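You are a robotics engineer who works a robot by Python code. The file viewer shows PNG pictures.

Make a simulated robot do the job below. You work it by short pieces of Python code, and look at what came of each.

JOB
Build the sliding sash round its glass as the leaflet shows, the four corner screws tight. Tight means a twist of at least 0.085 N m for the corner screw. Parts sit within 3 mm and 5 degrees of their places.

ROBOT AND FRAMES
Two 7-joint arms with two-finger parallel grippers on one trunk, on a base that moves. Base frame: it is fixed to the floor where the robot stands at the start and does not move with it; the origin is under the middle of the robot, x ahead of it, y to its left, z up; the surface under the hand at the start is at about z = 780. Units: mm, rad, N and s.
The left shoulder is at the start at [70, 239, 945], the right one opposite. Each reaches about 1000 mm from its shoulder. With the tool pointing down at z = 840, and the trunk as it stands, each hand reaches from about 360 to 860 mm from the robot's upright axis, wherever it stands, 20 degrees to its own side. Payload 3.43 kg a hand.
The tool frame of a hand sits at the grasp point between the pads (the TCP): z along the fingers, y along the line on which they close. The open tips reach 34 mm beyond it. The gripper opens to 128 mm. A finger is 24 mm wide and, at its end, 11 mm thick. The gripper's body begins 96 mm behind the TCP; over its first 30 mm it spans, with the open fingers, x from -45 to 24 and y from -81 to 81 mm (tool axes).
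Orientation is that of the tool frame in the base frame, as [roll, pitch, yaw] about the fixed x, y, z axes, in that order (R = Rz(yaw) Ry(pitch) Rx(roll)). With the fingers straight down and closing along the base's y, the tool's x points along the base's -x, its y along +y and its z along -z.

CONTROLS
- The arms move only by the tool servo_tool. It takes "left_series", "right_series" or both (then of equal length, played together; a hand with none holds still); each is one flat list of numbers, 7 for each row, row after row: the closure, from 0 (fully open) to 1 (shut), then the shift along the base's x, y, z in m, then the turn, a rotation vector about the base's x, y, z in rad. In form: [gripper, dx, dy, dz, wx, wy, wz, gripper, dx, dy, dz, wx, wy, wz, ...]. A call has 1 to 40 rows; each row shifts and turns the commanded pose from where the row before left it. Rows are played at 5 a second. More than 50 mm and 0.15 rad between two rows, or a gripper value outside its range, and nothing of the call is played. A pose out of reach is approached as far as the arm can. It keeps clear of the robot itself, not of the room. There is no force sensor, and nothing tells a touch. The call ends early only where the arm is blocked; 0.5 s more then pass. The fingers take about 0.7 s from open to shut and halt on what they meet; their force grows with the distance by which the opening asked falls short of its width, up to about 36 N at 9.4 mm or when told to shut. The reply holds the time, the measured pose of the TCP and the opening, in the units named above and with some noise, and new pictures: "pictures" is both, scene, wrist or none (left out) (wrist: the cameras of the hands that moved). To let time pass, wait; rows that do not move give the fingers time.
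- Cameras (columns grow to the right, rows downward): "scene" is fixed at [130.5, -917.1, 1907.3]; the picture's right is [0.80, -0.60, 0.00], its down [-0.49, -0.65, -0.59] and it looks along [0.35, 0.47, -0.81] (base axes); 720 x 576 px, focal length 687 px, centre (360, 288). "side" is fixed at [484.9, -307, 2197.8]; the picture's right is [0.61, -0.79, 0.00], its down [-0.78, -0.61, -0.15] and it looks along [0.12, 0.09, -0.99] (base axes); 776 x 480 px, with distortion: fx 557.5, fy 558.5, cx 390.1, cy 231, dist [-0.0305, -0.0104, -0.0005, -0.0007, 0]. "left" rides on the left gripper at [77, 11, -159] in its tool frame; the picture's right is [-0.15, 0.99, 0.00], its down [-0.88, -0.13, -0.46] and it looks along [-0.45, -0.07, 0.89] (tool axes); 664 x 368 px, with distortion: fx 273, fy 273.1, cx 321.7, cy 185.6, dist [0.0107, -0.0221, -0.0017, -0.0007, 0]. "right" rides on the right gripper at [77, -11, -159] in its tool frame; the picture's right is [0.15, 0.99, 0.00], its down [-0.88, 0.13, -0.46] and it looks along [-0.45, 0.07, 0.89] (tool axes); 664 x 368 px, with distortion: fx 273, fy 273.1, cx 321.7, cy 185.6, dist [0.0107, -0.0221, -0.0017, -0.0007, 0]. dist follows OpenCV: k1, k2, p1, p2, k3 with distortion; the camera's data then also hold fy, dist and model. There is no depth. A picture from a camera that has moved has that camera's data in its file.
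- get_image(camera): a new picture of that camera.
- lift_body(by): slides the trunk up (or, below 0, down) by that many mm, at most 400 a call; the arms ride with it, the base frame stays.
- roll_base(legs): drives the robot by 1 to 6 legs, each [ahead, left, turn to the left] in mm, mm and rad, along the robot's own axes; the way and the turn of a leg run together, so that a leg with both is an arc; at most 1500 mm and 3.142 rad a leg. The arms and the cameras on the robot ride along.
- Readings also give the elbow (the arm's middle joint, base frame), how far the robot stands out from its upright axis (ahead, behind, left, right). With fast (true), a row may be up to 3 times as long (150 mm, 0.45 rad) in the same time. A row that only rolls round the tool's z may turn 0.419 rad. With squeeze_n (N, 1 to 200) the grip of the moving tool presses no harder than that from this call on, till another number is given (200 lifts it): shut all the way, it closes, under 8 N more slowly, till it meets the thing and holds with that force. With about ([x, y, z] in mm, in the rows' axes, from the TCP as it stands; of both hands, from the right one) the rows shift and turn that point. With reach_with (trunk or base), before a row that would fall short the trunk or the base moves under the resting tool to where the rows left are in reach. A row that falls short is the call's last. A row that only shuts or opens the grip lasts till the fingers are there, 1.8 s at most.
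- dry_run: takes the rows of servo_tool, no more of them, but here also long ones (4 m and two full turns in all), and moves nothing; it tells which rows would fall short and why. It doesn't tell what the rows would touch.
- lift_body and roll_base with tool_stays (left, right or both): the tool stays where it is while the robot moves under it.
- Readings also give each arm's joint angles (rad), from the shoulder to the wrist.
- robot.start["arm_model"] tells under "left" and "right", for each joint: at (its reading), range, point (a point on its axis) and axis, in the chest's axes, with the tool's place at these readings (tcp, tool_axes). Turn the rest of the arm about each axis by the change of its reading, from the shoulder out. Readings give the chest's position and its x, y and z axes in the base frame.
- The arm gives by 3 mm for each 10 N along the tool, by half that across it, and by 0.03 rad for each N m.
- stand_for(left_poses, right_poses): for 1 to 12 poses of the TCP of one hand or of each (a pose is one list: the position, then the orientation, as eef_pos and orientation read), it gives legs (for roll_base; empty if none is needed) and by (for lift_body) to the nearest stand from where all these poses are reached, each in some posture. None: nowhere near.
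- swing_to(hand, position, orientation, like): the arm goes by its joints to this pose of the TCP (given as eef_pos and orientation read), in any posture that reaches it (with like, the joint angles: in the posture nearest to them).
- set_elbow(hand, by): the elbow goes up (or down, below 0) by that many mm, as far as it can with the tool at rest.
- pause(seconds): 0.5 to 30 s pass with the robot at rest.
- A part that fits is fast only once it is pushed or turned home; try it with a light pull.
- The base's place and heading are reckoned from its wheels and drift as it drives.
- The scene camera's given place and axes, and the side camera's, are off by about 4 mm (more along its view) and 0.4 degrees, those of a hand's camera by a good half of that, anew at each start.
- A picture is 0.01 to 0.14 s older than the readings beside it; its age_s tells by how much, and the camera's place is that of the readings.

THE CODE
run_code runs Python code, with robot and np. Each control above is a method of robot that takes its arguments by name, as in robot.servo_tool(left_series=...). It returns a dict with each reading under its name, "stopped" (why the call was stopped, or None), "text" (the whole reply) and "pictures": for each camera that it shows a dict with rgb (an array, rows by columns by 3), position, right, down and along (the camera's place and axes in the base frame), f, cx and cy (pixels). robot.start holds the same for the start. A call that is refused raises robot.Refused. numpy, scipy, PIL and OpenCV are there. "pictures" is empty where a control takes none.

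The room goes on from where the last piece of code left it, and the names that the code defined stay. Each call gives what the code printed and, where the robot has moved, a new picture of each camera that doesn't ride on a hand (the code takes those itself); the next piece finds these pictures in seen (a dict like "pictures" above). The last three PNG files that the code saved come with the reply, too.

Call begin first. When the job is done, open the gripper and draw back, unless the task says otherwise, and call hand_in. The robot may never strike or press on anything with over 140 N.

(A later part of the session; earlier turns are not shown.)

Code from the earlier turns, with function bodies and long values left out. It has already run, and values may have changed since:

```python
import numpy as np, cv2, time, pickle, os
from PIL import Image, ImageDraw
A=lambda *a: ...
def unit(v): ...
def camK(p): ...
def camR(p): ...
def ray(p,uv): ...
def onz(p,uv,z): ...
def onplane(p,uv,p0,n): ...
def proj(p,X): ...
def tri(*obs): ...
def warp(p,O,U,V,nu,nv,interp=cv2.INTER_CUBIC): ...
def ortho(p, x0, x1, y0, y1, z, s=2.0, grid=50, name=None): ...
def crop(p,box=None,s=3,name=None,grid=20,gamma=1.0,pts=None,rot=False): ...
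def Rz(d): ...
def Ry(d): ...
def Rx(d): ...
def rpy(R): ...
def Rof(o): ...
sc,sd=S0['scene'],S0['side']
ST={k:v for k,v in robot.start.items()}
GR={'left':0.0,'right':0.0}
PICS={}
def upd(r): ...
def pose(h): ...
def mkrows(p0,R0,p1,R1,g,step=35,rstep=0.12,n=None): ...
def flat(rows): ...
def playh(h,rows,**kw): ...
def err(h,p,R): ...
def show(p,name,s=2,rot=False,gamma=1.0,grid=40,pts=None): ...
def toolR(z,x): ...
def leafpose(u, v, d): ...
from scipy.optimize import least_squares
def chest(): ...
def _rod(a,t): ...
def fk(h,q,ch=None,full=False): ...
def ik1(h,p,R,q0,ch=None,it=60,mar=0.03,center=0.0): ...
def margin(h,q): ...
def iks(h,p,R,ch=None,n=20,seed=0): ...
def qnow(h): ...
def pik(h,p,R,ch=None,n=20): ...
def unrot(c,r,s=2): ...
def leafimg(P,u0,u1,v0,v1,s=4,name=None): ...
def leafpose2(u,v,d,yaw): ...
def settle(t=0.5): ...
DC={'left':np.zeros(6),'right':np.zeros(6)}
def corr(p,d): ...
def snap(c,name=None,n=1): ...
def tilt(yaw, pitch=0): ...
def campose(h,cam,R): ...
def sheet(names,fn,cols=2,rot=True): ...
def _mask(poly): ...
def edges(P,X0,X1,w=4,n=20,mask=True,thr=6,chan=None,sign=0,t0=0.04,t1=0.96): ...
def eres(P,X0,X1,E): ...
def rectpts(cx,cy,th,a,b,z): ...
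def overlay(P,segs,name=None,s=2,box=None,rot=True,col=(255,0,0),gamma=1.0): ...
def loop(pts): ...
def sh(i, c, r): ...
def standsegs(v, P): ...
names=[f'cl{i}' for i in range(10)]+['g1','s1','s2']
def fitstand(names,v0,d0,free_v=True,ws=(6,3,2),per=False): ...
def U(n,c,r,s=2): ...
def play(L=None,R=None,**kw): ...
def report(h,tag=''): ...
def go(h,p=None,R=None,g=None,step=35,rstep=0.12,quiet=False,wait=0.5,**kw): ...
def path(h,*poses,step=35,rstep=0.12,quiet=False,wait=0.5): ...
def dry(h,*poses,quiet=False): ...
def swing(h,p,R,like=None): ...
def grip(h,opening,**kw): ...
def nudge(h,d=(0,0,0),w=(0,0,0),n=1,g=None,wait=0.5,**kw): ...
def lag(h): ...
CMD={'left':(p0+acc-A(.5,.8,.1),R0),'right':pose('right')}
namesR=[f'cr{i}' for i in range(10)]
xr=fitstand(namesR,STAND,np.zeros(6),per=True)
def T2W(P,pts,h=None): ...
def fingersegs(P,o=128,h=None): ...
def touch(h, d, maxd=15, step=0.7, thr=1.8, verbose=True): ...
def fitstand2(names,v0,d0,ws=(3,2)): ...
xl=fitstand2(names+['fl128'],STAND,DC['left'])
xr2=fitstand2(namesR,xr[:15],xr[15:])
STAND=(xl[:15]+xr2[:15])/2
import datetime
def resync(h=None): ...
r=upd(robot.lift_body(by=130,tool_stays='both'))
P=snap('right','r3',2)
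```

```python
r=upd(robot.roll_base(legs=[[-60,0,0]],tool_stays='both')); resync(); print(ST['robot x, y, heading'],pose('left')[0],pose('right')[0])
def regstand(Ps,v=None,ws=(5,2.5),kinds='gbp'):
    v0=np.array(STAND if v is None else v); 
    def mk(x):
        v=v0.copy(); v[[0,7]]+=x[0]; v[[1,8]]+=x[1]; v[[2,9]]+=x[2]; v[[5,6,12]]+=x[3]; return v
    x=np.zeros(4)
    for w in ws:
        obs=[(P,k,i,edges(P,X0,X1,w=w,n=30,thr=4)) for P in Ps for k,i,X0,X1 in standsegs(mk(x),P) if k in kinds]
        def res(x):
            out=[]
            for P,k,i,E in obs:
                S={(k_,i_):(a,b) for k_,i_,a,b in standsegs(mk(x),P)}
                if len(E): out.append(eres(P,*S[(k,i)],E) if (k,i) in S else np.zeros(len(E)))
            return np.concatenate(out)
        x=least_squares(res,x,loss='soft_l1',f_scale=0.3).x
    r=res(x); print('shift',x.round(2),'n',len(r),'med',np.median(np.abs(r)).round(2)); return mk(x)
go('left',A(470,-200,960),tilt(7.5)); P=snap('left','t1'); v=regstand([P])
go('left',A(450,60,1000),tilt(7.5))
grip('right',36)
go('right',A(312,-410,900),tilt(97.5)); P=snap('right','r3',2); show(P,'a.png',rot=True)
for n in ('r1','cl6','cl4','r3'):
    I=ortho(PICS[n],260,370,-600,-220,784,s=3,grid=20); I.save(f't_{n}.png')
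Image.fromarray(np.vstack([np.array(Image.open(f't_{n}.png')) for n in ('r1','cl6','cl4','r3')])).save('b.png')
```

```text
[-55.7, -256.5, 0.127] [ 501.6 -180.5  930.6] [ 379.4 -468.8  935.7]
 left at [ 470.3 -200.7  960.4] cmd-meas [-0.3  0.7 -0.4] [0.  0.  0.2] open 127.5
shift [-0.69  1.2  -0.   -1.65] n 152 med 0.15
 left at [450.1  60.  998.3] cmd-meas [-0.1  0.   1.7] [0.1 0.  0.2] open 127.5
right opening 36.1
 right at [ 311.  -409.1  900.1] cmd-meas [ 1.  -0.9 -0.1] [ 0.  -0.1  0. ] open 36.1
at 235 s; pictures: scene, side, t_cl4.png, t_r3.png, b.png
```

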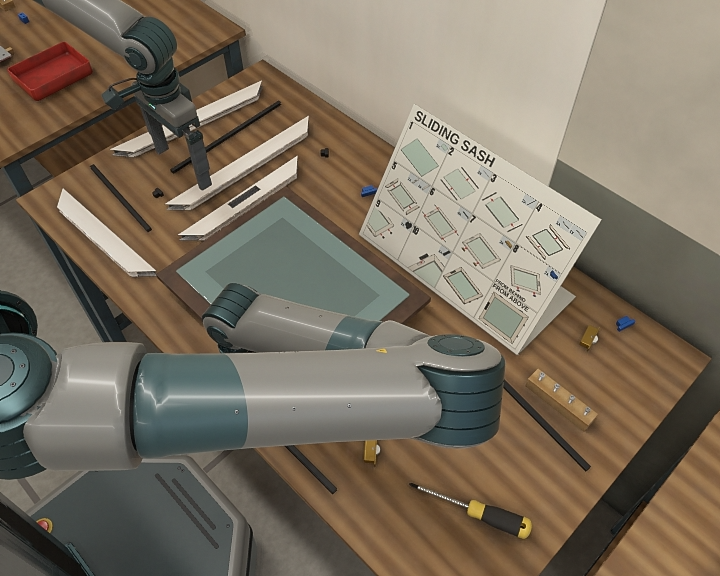

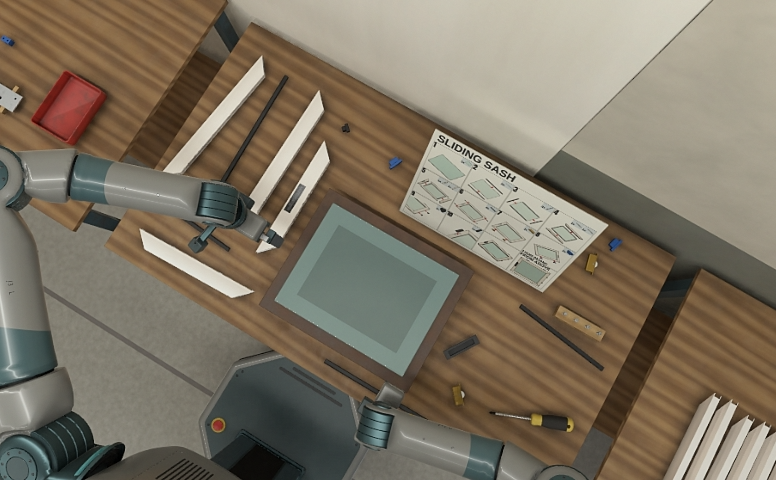

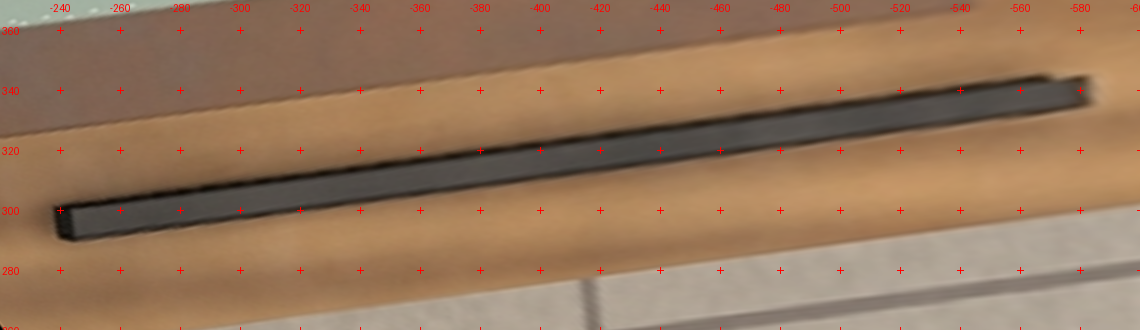

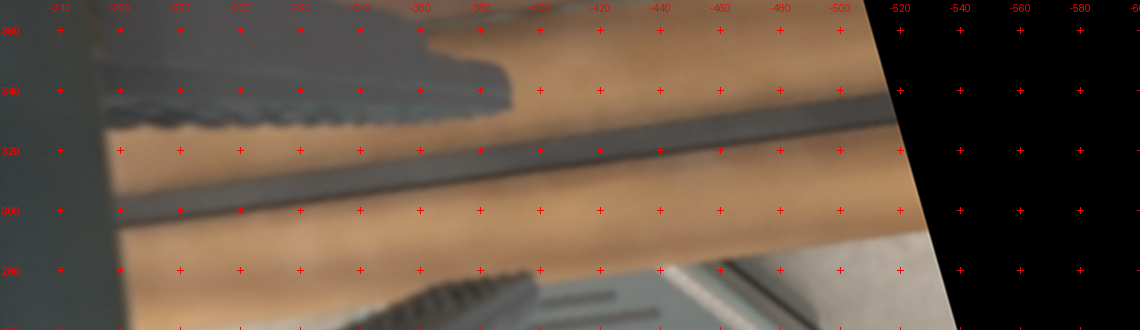

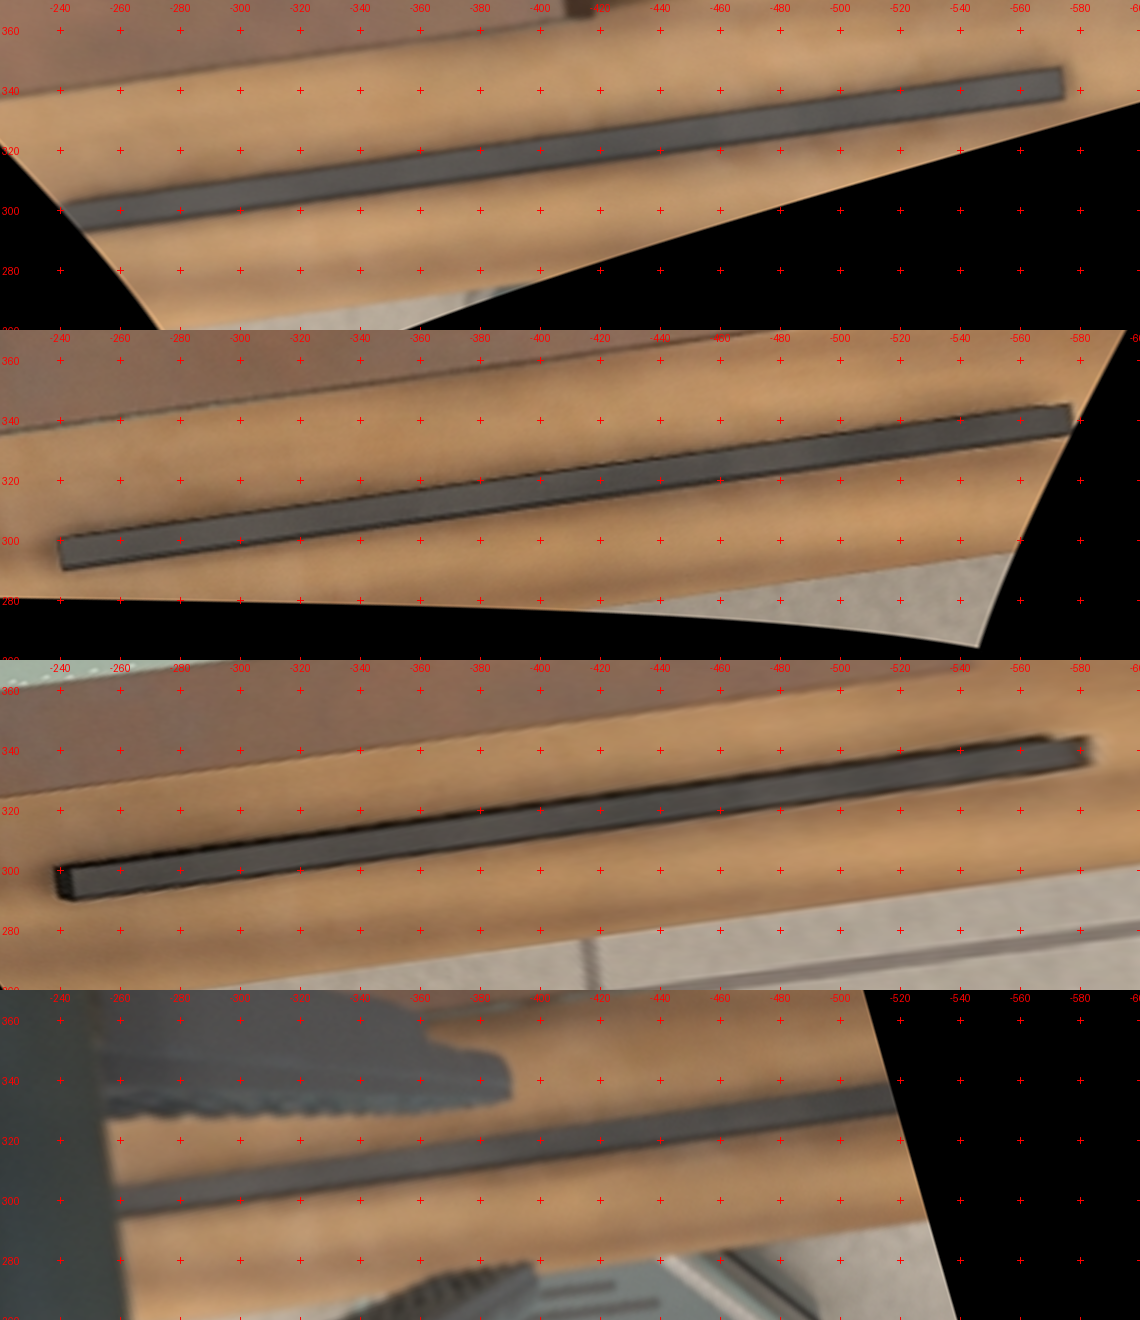

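```python
grip('right',26)
go('right',A(319,-408,850),tilt(97.8),step=20)
P=snap('right','r4',2); ortho(P,290,350,-500,-320,786,s=6,grid=10,name='a.png')
go('right',A(319,-408,780+34+5),step=10)
pt=touch('right',(0,0,-1),thr=2.2)
print('tip z',pt[2]-34)
go('right',A(319,-408,pt[2]+4))
P=snap('right','r5',2); crop(P,(250,60,400,240),6,'b.png',rot=True,gamma=0.7)
```

```text
right opening 26.1
 right at [ 319.2 -407.5  849.4] cmd-meas [-0.2 -0.5  0.6] [ 0.1 -0.3 -0.3] open 26.1
 right at [ 318.3 -406.7  822.4] cmd-meas [ 0.7 -1.3 -3.4] [ 0.1 -0.4 -0.2] open 26.1
[(-822.3, 4.0), (-822.3, 4.7), (-822.2, 5.3), (-822.2, 6.0), (-822.1, 6.6), (-822.1, 7.3)]
tip z 788.1
 right at [ 318.5 -407.7  825.2] cmd-meas [ 0.5 -0.3  0.9] [ 0.2 -0.3 -0.2] open 26.2
at 246 s; pictures: scene, side, a.png, b.png
```

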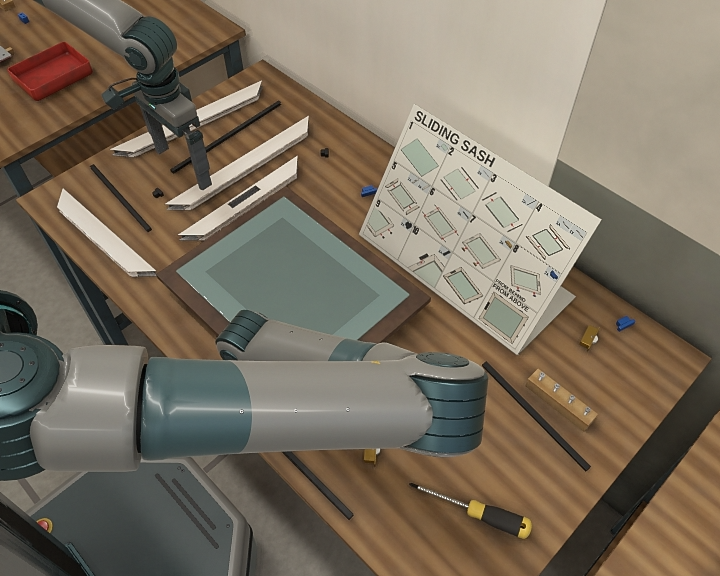

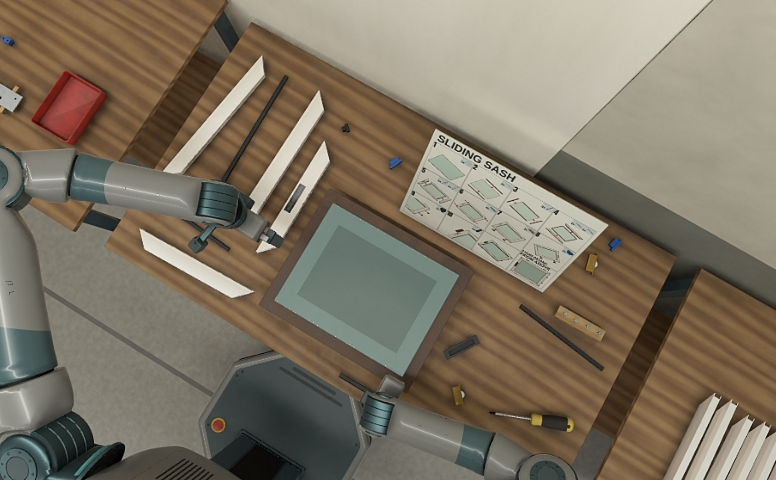

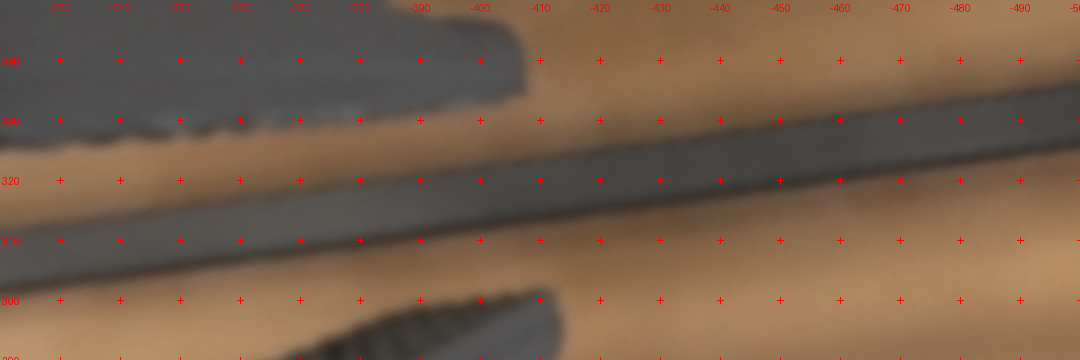

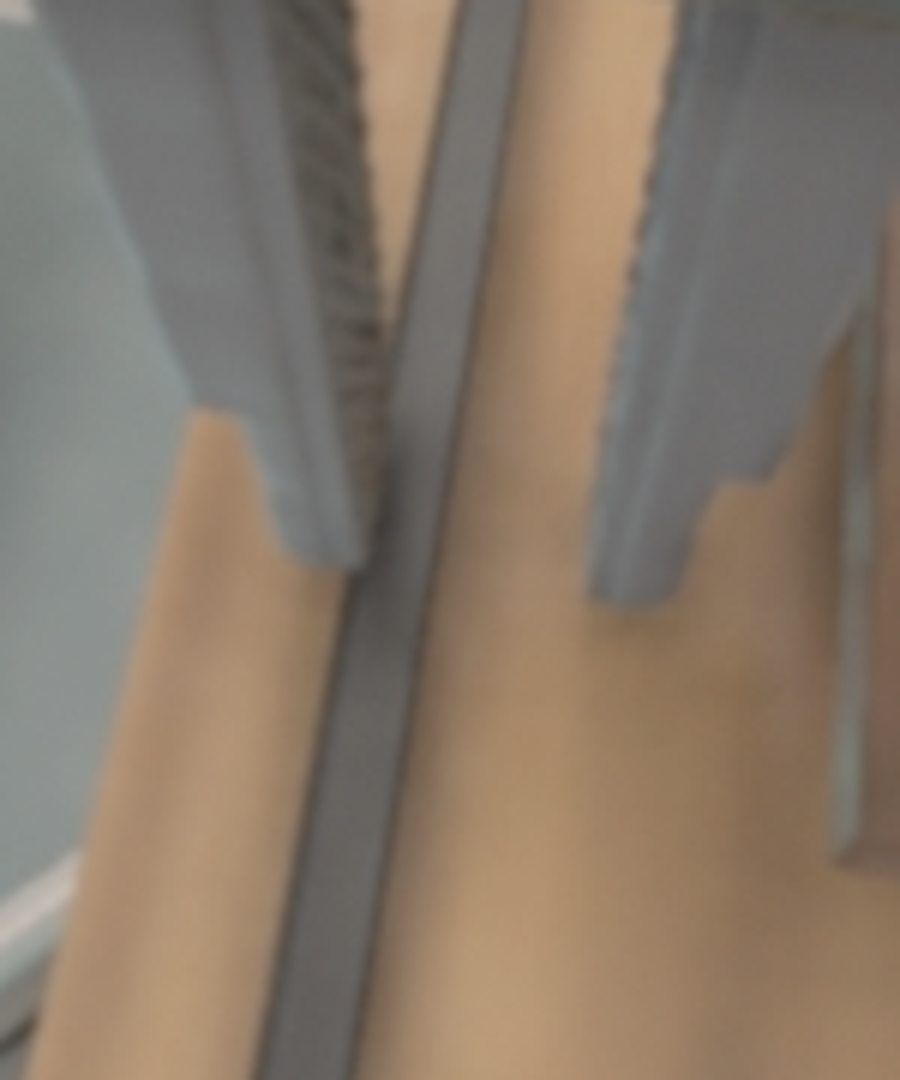

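```python
ims=[np.array(ortho(PICS[n],270,370,-620,-200,788,s=3,grid=20)) for n in ('r3','r4','r5')]
ims.append(np.array(ortho(dict(seen['scene']),270,370,-620,-200,788,s=3,grid=20)))
ims.append(np.array(ortho(sc,270,370,-620,-200,788,s=3,grid=20)))
Image.fromarray(np.vstack(ims)).save('a.png')
sheet(['r4','r5'],'b.png')
print(qnow('right'),ST['right_elbow'],ST['chest position'])
```

```text
[ 1.328  0.689 -2.199  2.307  0.859 -1.171  0.248] [406.0, -695.9, 1212.7] [-50.1, -257.5, 1315.5]
at 246 s; pictures: a.png, b.png
```

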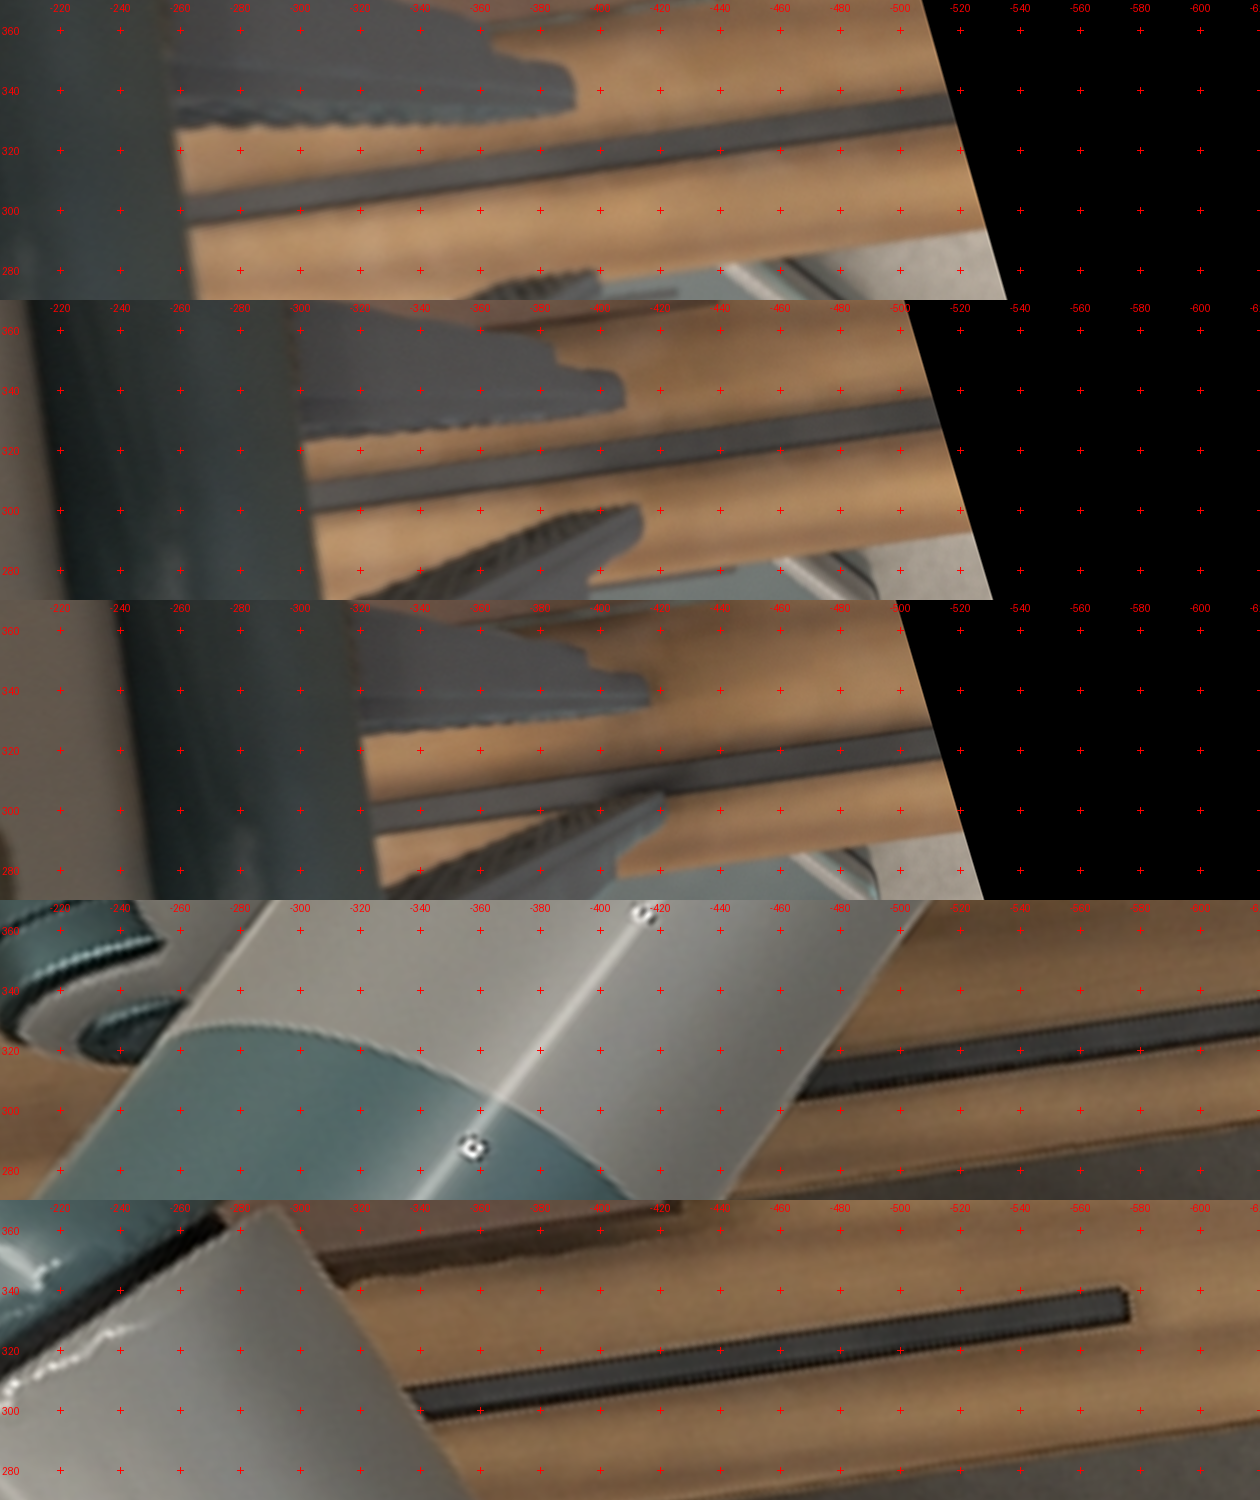

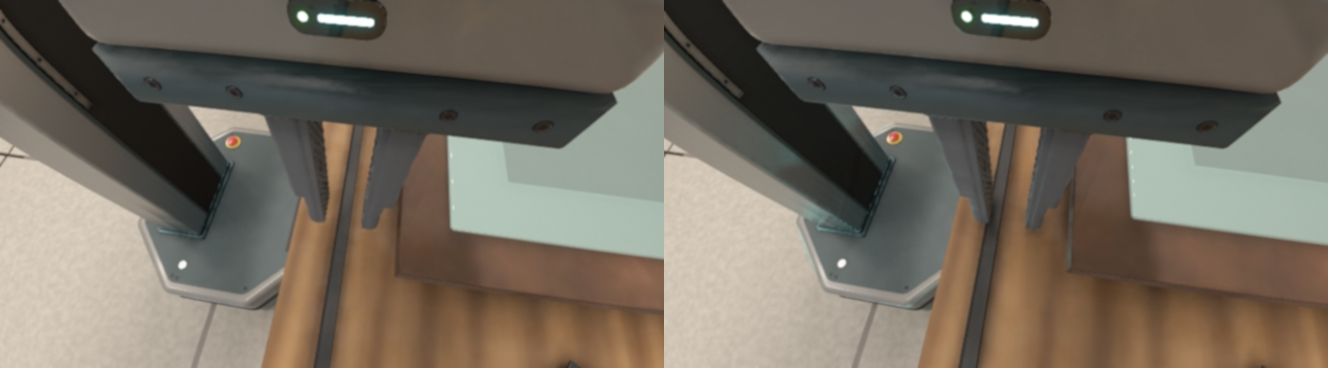

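```python
go('right',A(319,-408,900),step=15)
grip('right',40)
go('right',A(330,-560,920),tilt(97.8)); P=snap('right','r6',2)
go('right',A(340,-560,920),tilt(60)); P2=snap('right','r7',2)
ims=[np.array(ortho(PICS[n],270,370,-680,-260,788,s=3,grid=20)) for n in ('r6','r7')]
Image.fromarray(np.vstack(ims)).save('a.png')
p,R=campose('left',A(270,-150,900),tilt(-82.5,50)); print(p)
dry('left',(A(330,-150,1000),tilt(-82.5,30)),(p,R))
```

```text
right at [ 319.3 -406.9  901.3] cmd-meas [-0.3 -1.1 -1.3] [ 0.2 -0.3 -0. ] open 26.2
right opening 40.1
 right at [ 328.4 -561.   918.9] cmd-meas [1.6 1.  1.1] [ 0.2 -0.3 -0.2] open 40.1
 right at [ 340.  -558.8  919.3] cmd-meas [ 0.  -1.2  0.7] [-0.1 -0.2 -0.2] open 40.1
[ 281.453 -321.266  856.782]
7 rows: every row is in reach
at 253 s; pictures: scene, side, a.png
```

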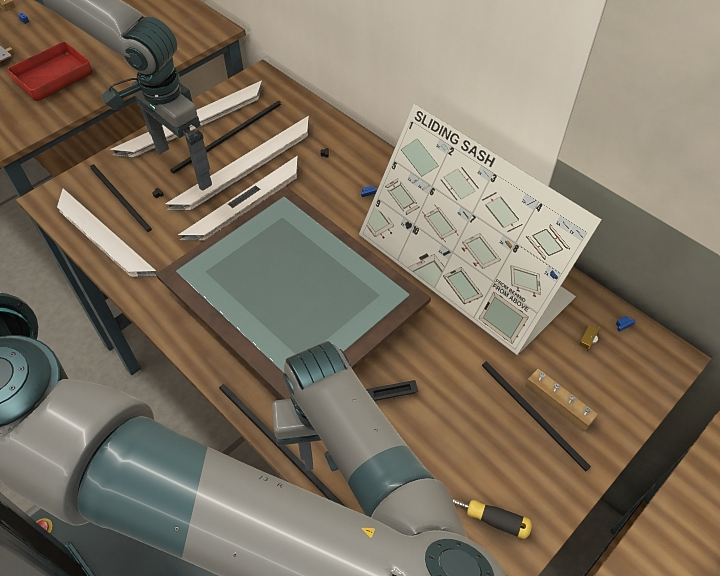

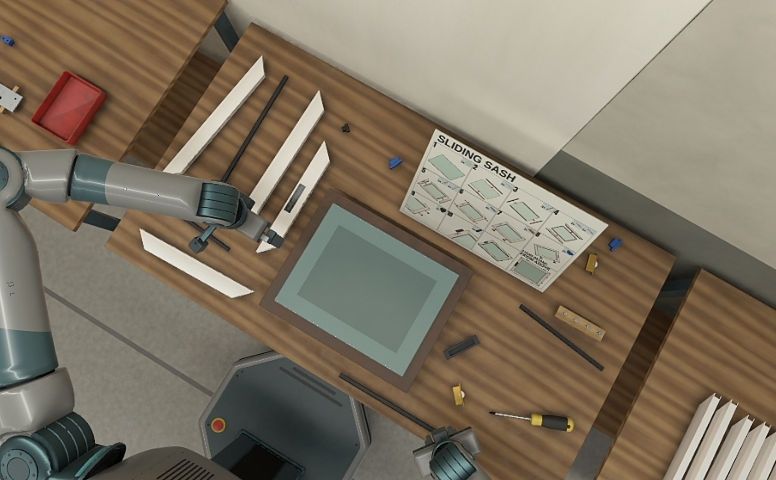

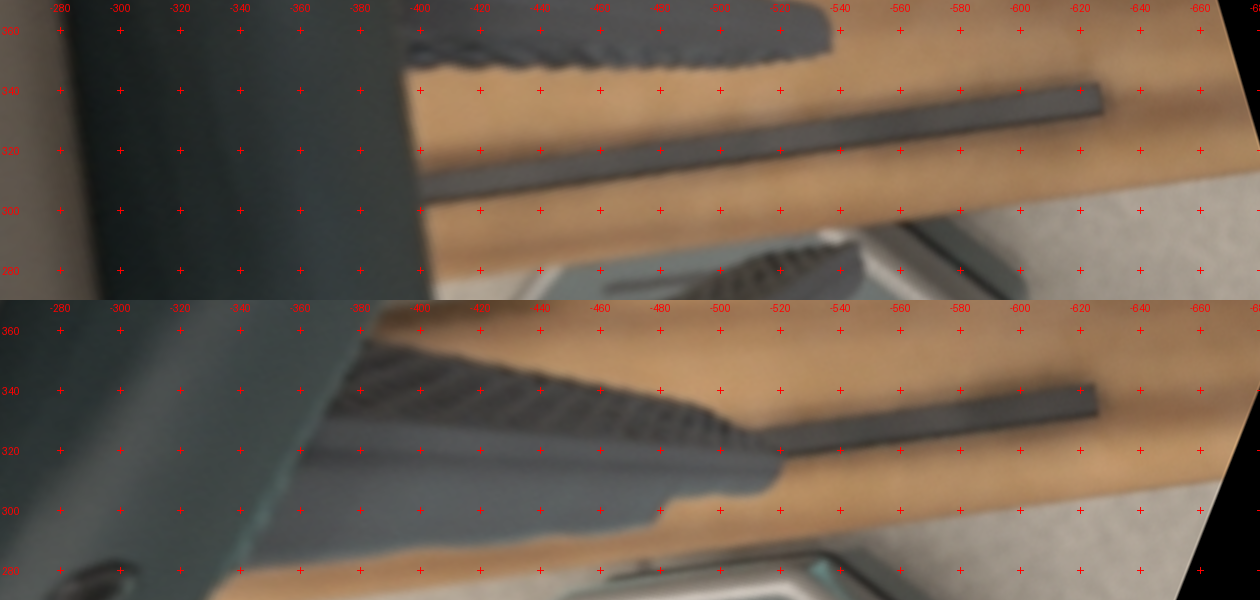

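```python
grip('right',34)
gc=A(314.5,-459,0); Rg=tilt(97.6)
go('right',gc+A(0,0,880),Rg)
ims=[]
for z in (850,832,824,819):
    go('right',gc+A(0,0,z),step=8); P=snap('right',f'r8_{z}')
    ims.append(np.array(ortho(P,280,350,-560,-360,788,s=4,grid=10)))
Image.fromarray(np.vstack(ims)).save('a.png')
```

```text
right opening 34.3
 right at [ 313.6 -458.   878. ] cmd-meas [ 0.9 -1.   2. ] [ 0.2 -0.   0.2] open 34.3
 right at [ 314.3 -457.6  850.7] cmd-meas [ 0.2 -1.4 -0.7] [ 0.2 -0.   0.2] open 34.3
 right at [ 313.8 -458.1  831.4] cmd-meas [ 0.7 -0.9  0.6] [ 0.2 -0.   0.2] open 34.3
 right at [ 312.8 -457.3  823.5] cmd-meas [ 1.7 -1.7  0.5] [0.3 0.1 0.3] open 34.3
 right at [ 314.3 -457.6  818.7] cmd-meas [ 0.2 -1.4  0.3] [0.3 0.1 0.3] open 34.3
at 262 s; pictures: scene, side, a.png
```

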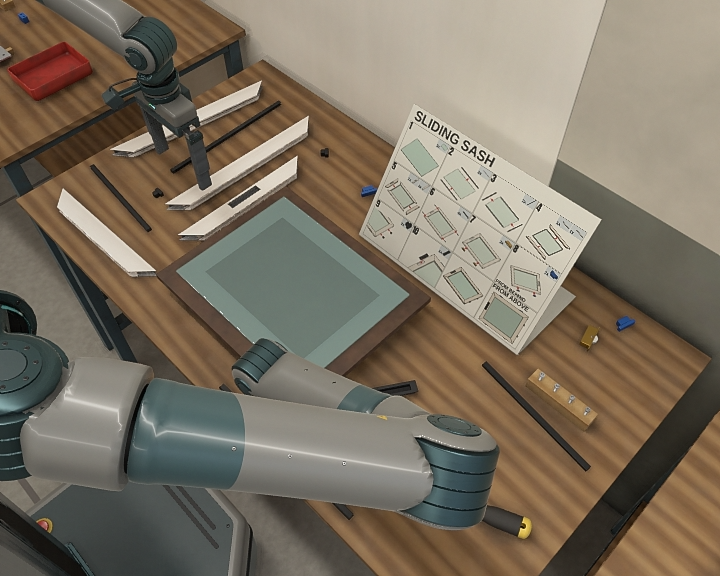

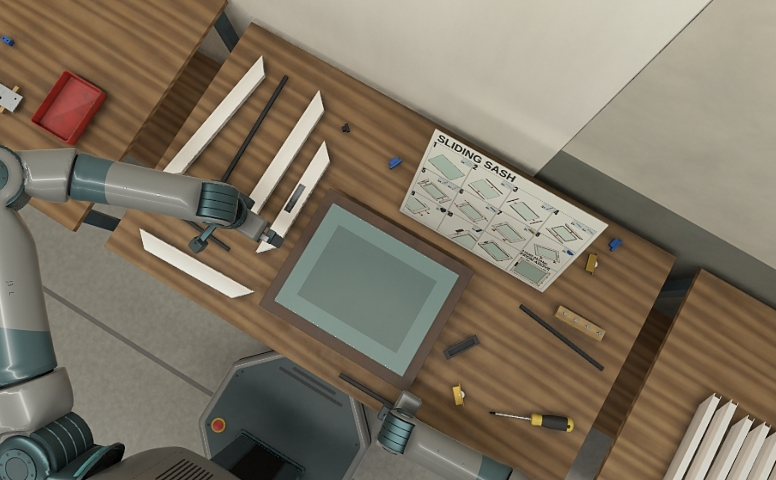

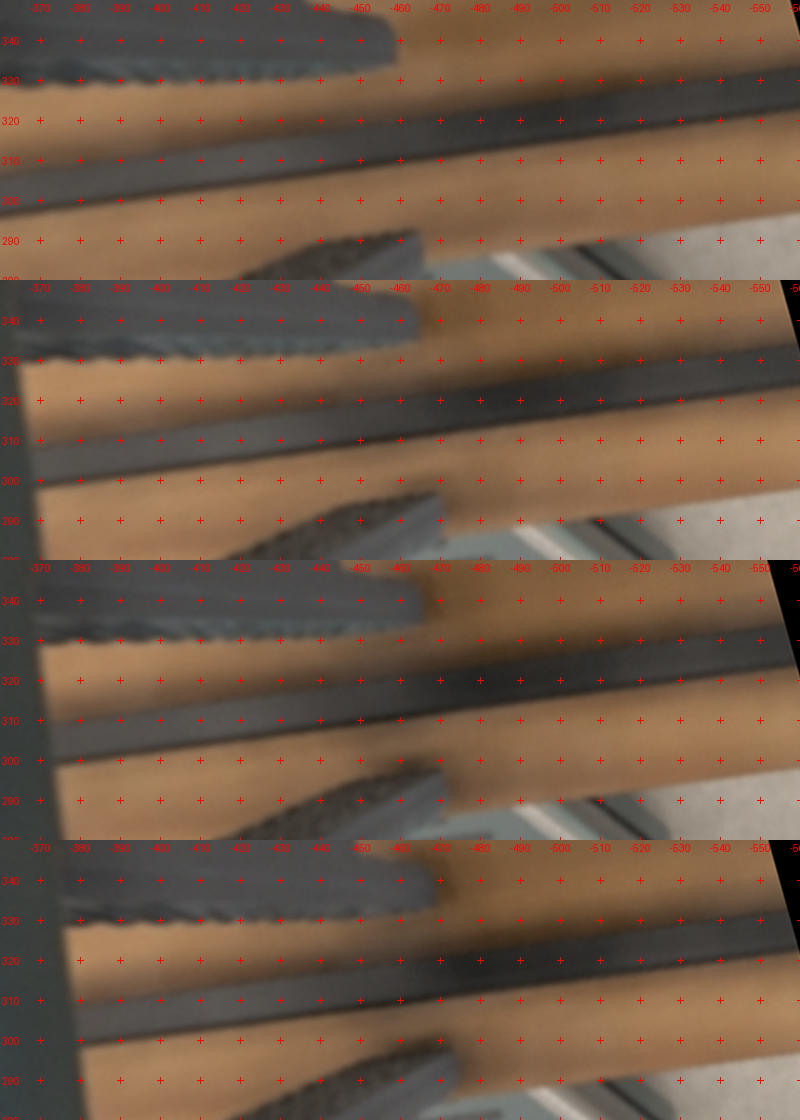

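```python
pt=touch('right',(0,0,-1),thr=2.0,step=0.8)
ZT=pt[2]-34; print('table',ZT)
def zto(h,z,tol=0.25,n=8,verbose=True):
    log=[]
    for i in range(n):
        e=z-pose(h)[0][2]; log.append(round(e,1))
        if abs(e)<=tol: break
        nudge(h,(0,0,np.clip(e*0.8,-3,3) if abs(e)>0.8 else e),wait=0.7)
    if verbose: print('zto',log)
go('right',gc+A(0,0,ZT+34+5))
zto('right',ZT+34+5)
grip('right',16)
grip('right',0,squeeze_n=7); report('right')
P=snap('right','r9',2)
nudge('right',(0,0,10),n=3); report('right')
P2=snap('right','r10',2)
Image.fromarray(np.hstack([np.array(crop(q,(260,40,390,240),5,rot=True,gamma=0.7)) for q in (P,P2)])).save('a.png')
```

```text
[(-816.8, -1.4), (-816.7, -0.7), (-815.7, -0.9), (-814.6, -1.2), (-814.6, -0.4), (-814.3, 0.1), (-814.2, 0.8), (-814.2, 1.6)]
table 780.2
 right at [ 313.7 -457.7  818.5] cmd-meas [ 0.8 -1.3  0.7] [0.3 0.1 0.3] open 34.2
zto [np.float64(0.7), np.float64(0.4), np.float64(0.4), np.float64(-0.6), np.float64(-0.6), np.float64(0.1)]
right opening 16.0
right opening 9.9
 right at [ 315.  -457.6  819.3] cmd-meas [-0.5 -1.4  0.2] [ 0.2 -0.2 -0.4] open 9.9
 right at [ 314.3 -458.1  829.8] cmd-meas [ 0.2 -0.9 -0.3] [ 0.2 -0.2 -0.4] open 9.9
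at 280 s; pictures: scene, side, a.png
```

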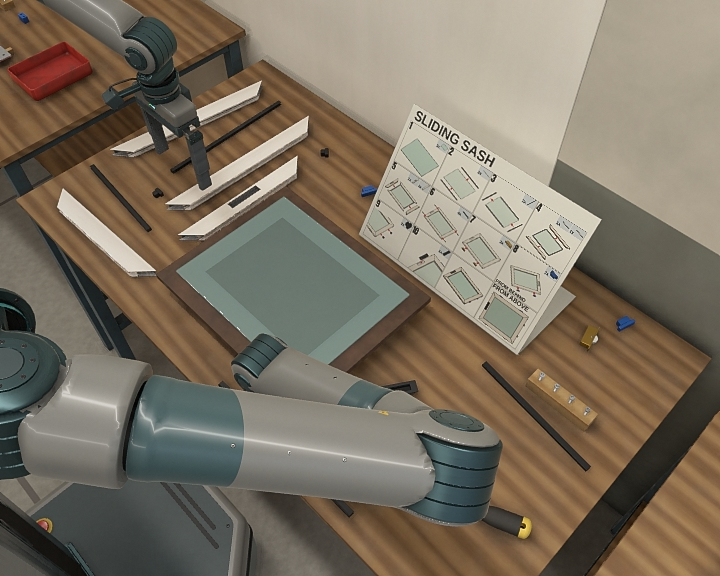

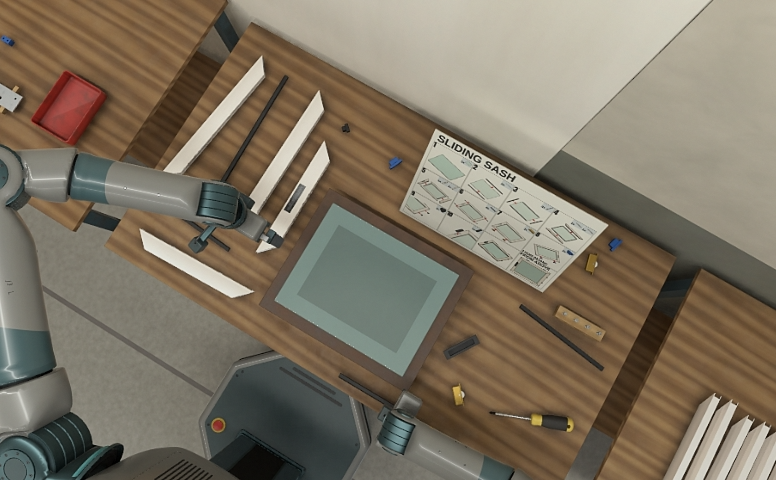

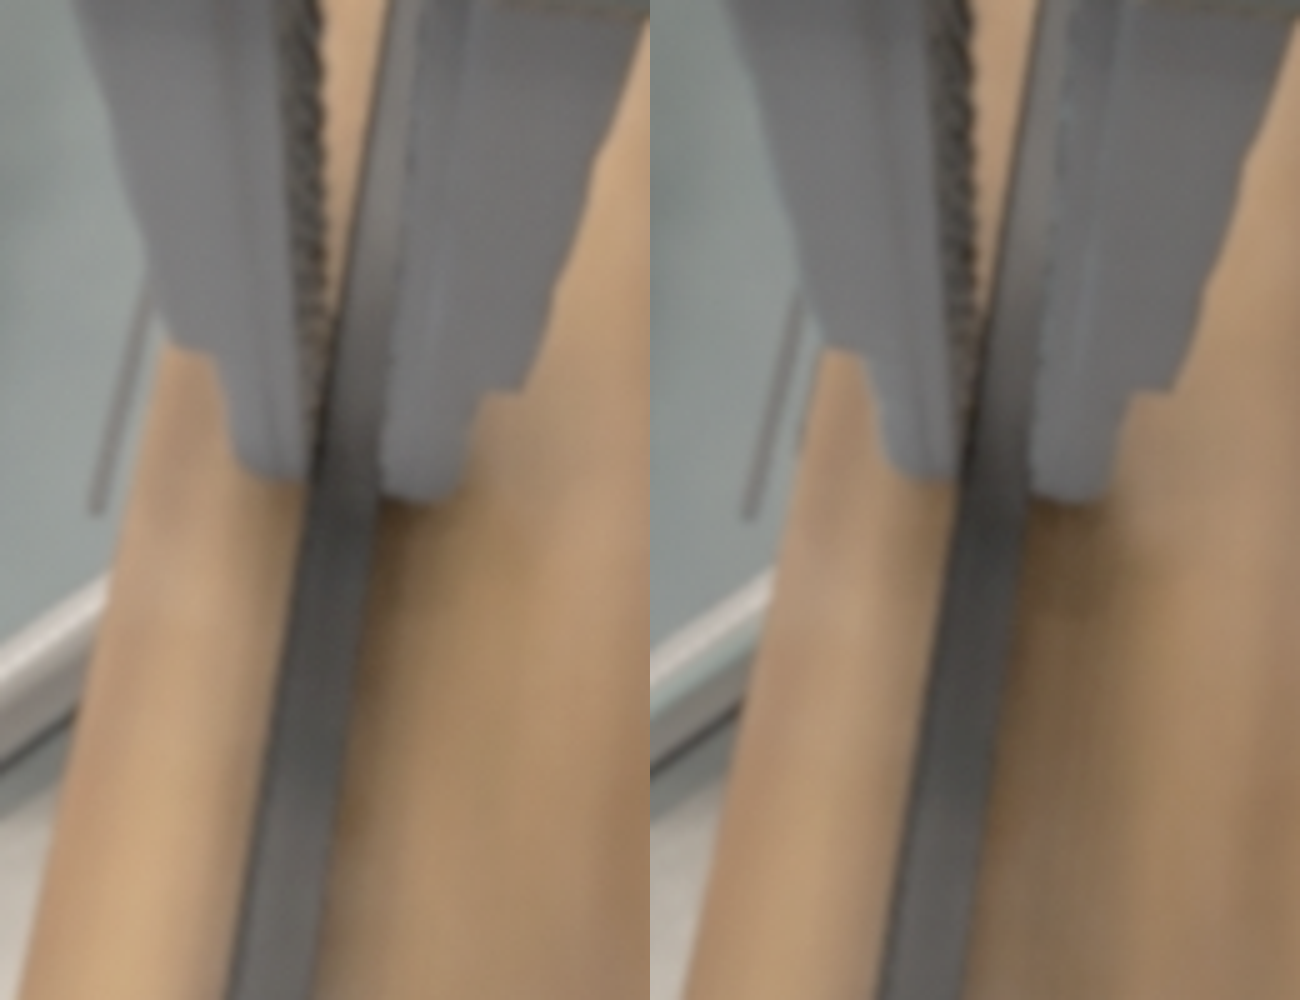

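```python
GC=A(501.3,-216.3,0); TH=7.7
def W(a,b,z): return A(GC[0],GC[1],0)+Rz(TH)@A(a,b,z)
def Wi(p): return (np.array(p)-A(GC[0],GC[1],0))@Rz(TH)
def TT(yaw,pitch=0): return tilt(TH+yaw,pitch)
pc=CMD['right'][0]
path('right',(A(pc[0],pc[1],900),None),(W(-154,0,900),TT(90)),step=15)
go('right',W(-154,0,851+34+3),step=6)
p,R=campose('left',W(-143,250,853),TT(-90,80)); print(p)
print(qnow('left'))
dry('left',(p+A(0,0,120),R),(p,R))
```

```text
right at [ 348.2 -236.9  898.6] cmd-meas [ 0.5 -0.   1.4] [-0.1  0.1 -0.1] open 9.9
 right at [ 348.  -235.3  887.5] cmd-meas [ 0.7 -1.6  0.5] [ 0.1  0.1 -0. ] open 9.9
[ 337.964 -157.611  901.22 ]
[ 1.806  0.782 -2.143  2.004  1.553 -1.131  1.18 ]
6 rows: every row is in reach
at 287 s; pictures: scene, side
```

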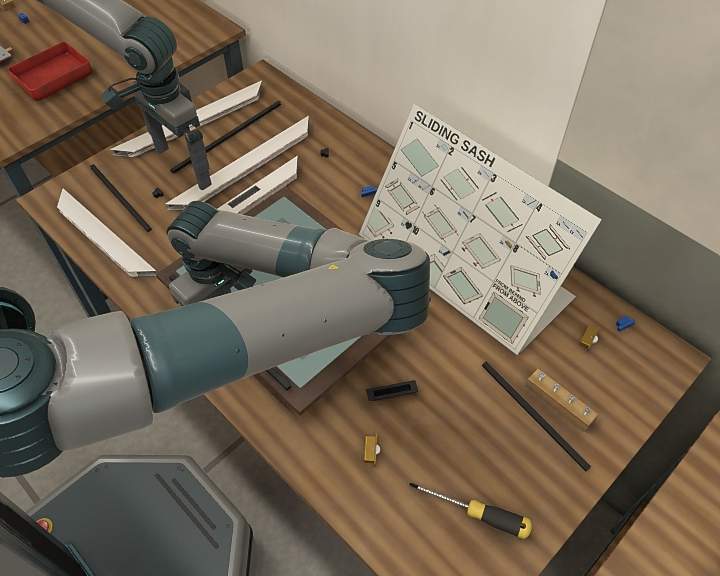

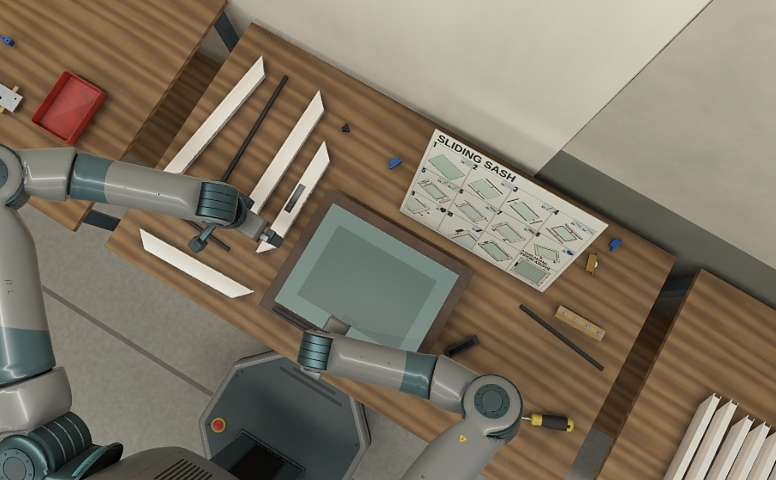

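```python
eb=Rz(TH)@A(0,1,0); ea=Rz(TH)@A(1,0,0); ez=A(0,0,1)
p1=p+eb*110+ez*110; p2=p+eb*60+ez*25
if dry('left',(p1,R),(p2,R),(p,R)):
    path('left',(p1,R),(p2,R))
    P=snap('left','e1',2); show(P,'a.png',rot=True)
```

```text
7 rows: every row is in reach
 left at [330.5 -97.  928.5] cmd-meas [-0.6 -1.2 -2.3] [-0.1 -0.  -0. ] open 127.5
at 293 s; pictures: scene, side, a.png
```

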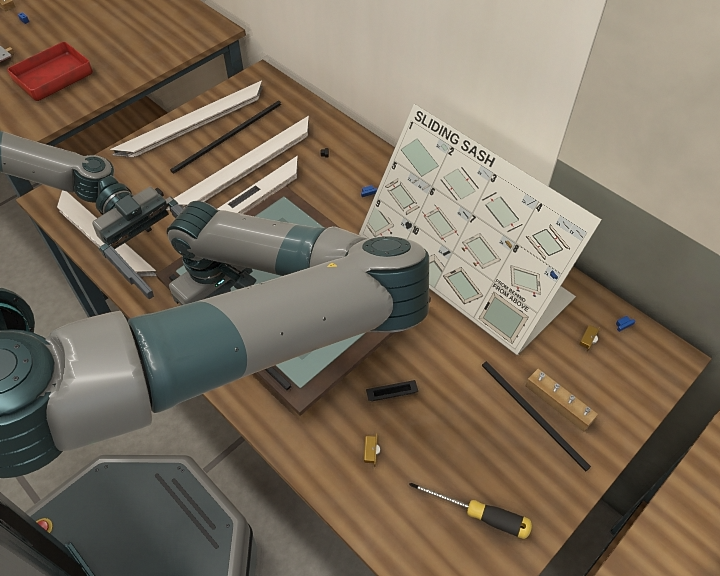

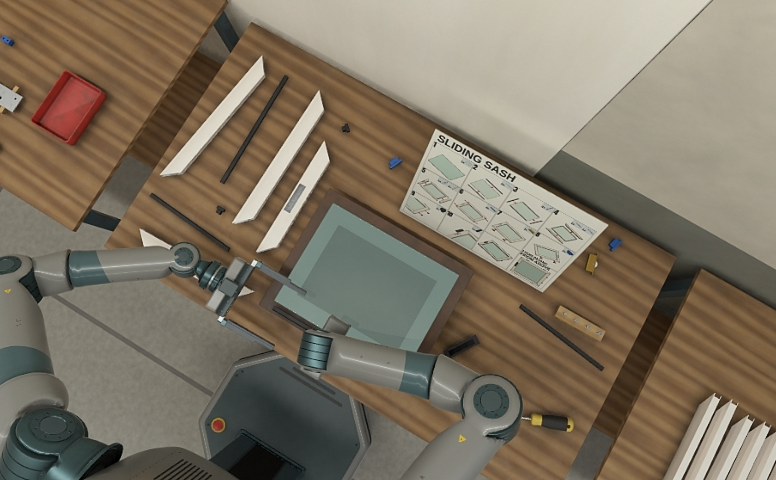

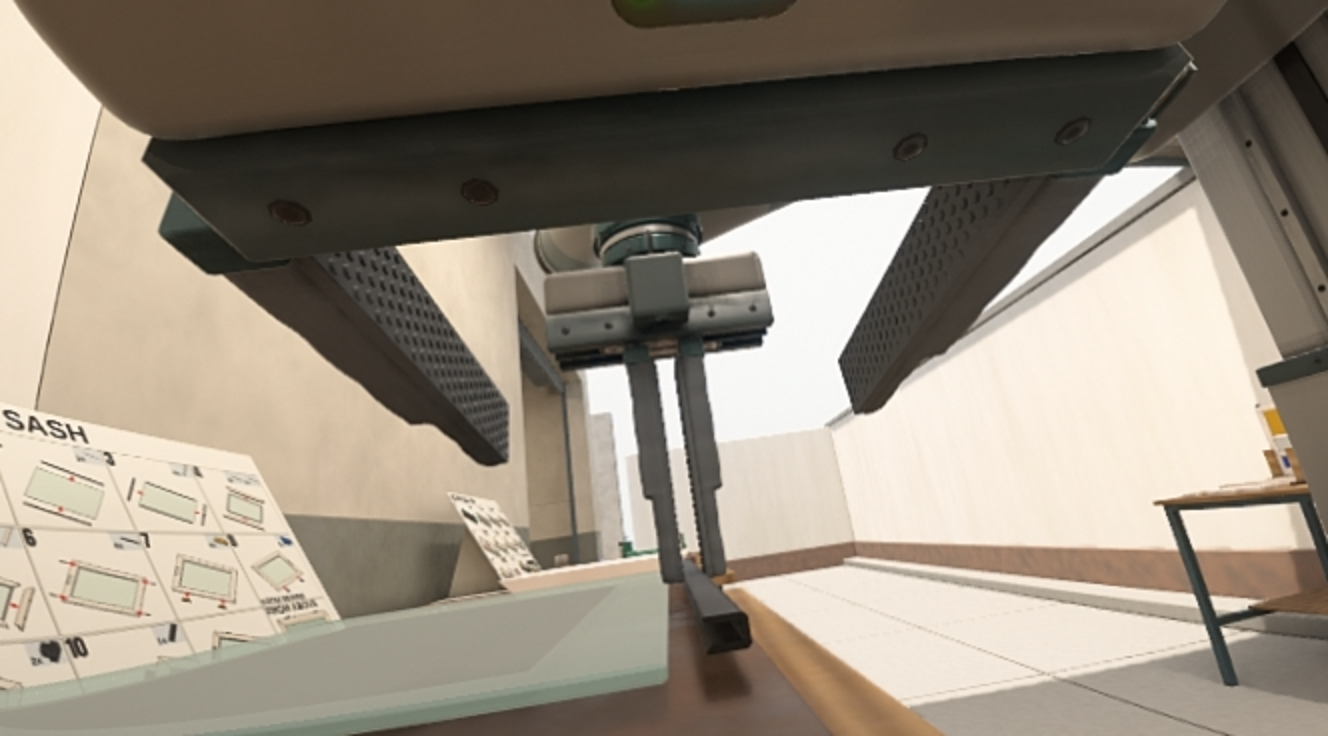

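```python
def elev(P,O,u,w,h,s=20,grid=2,name=None,gamma=0.7,lab=(0,0),v=None,lw=5):
    # view of the upright plane through O, u = direction to the right; +-w, +-h mm
    v=A(0,0,1) if v is None else v
    im=warp(P,np.array(O)-u*w+v*h,u/s,-v/s,int(2*w*s),int(2*h*s))
    im=(255*(im/255.)**gamma).astype(np.uint8)
    I=Image.fromarray(im); D=ImageDraw.Draw(I)
    if grid:
        for x in np.arange(np.ceil((lab[0]-w)/grid)*grid,lab[0]+w,grid):
            c=(x-lab[0]+w)*s
            for z in np.arange(np.ceil((lab[1]-h)/grid)*grid,lab[1]+h,grid):
                r=(lab[1]+h-z)*s; D.rectangle([c-.6,r-.6,c+.6,r+.6],fill=(255,0,0))
            D.text((c-9,2),f'{x:.0f}',fill=(255,0,0))
        for z in np.arange(np.ceil((lab[1]-h)/grid)*grid,lab[1]+h,grid): D.text((2,(lab[1]+h-z)*s-5),f'{z:.0f}',fill=(255,0,0))
    if name: I.save(name)
    return I
p,R=campose('left',W(-146,245,854),TT(-90,80))
go('left',p,R,step=10)
P=snap('left','e2',4); print(Wi(P['position']))
elev(P,W(-145,179,849),-ea,22,12,25,name='a.png',lab=(145,849))
elev(P,W(-145,169.5,849),-ea,22,12,25,name='b.png',lab=(145,849),gamma=0.5)
show(P,'c.png',rot=True)
```

```text
left at [ 334.8 -162.8  903.6] cmd-meas [ 0.9 -0.2 -1.4] [-0.1 -0.  -0. ] open 127.5
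[-147.298  246.556  853.661]
at 295 s; pictures: scene, side, a.png, b.png, c.png
```

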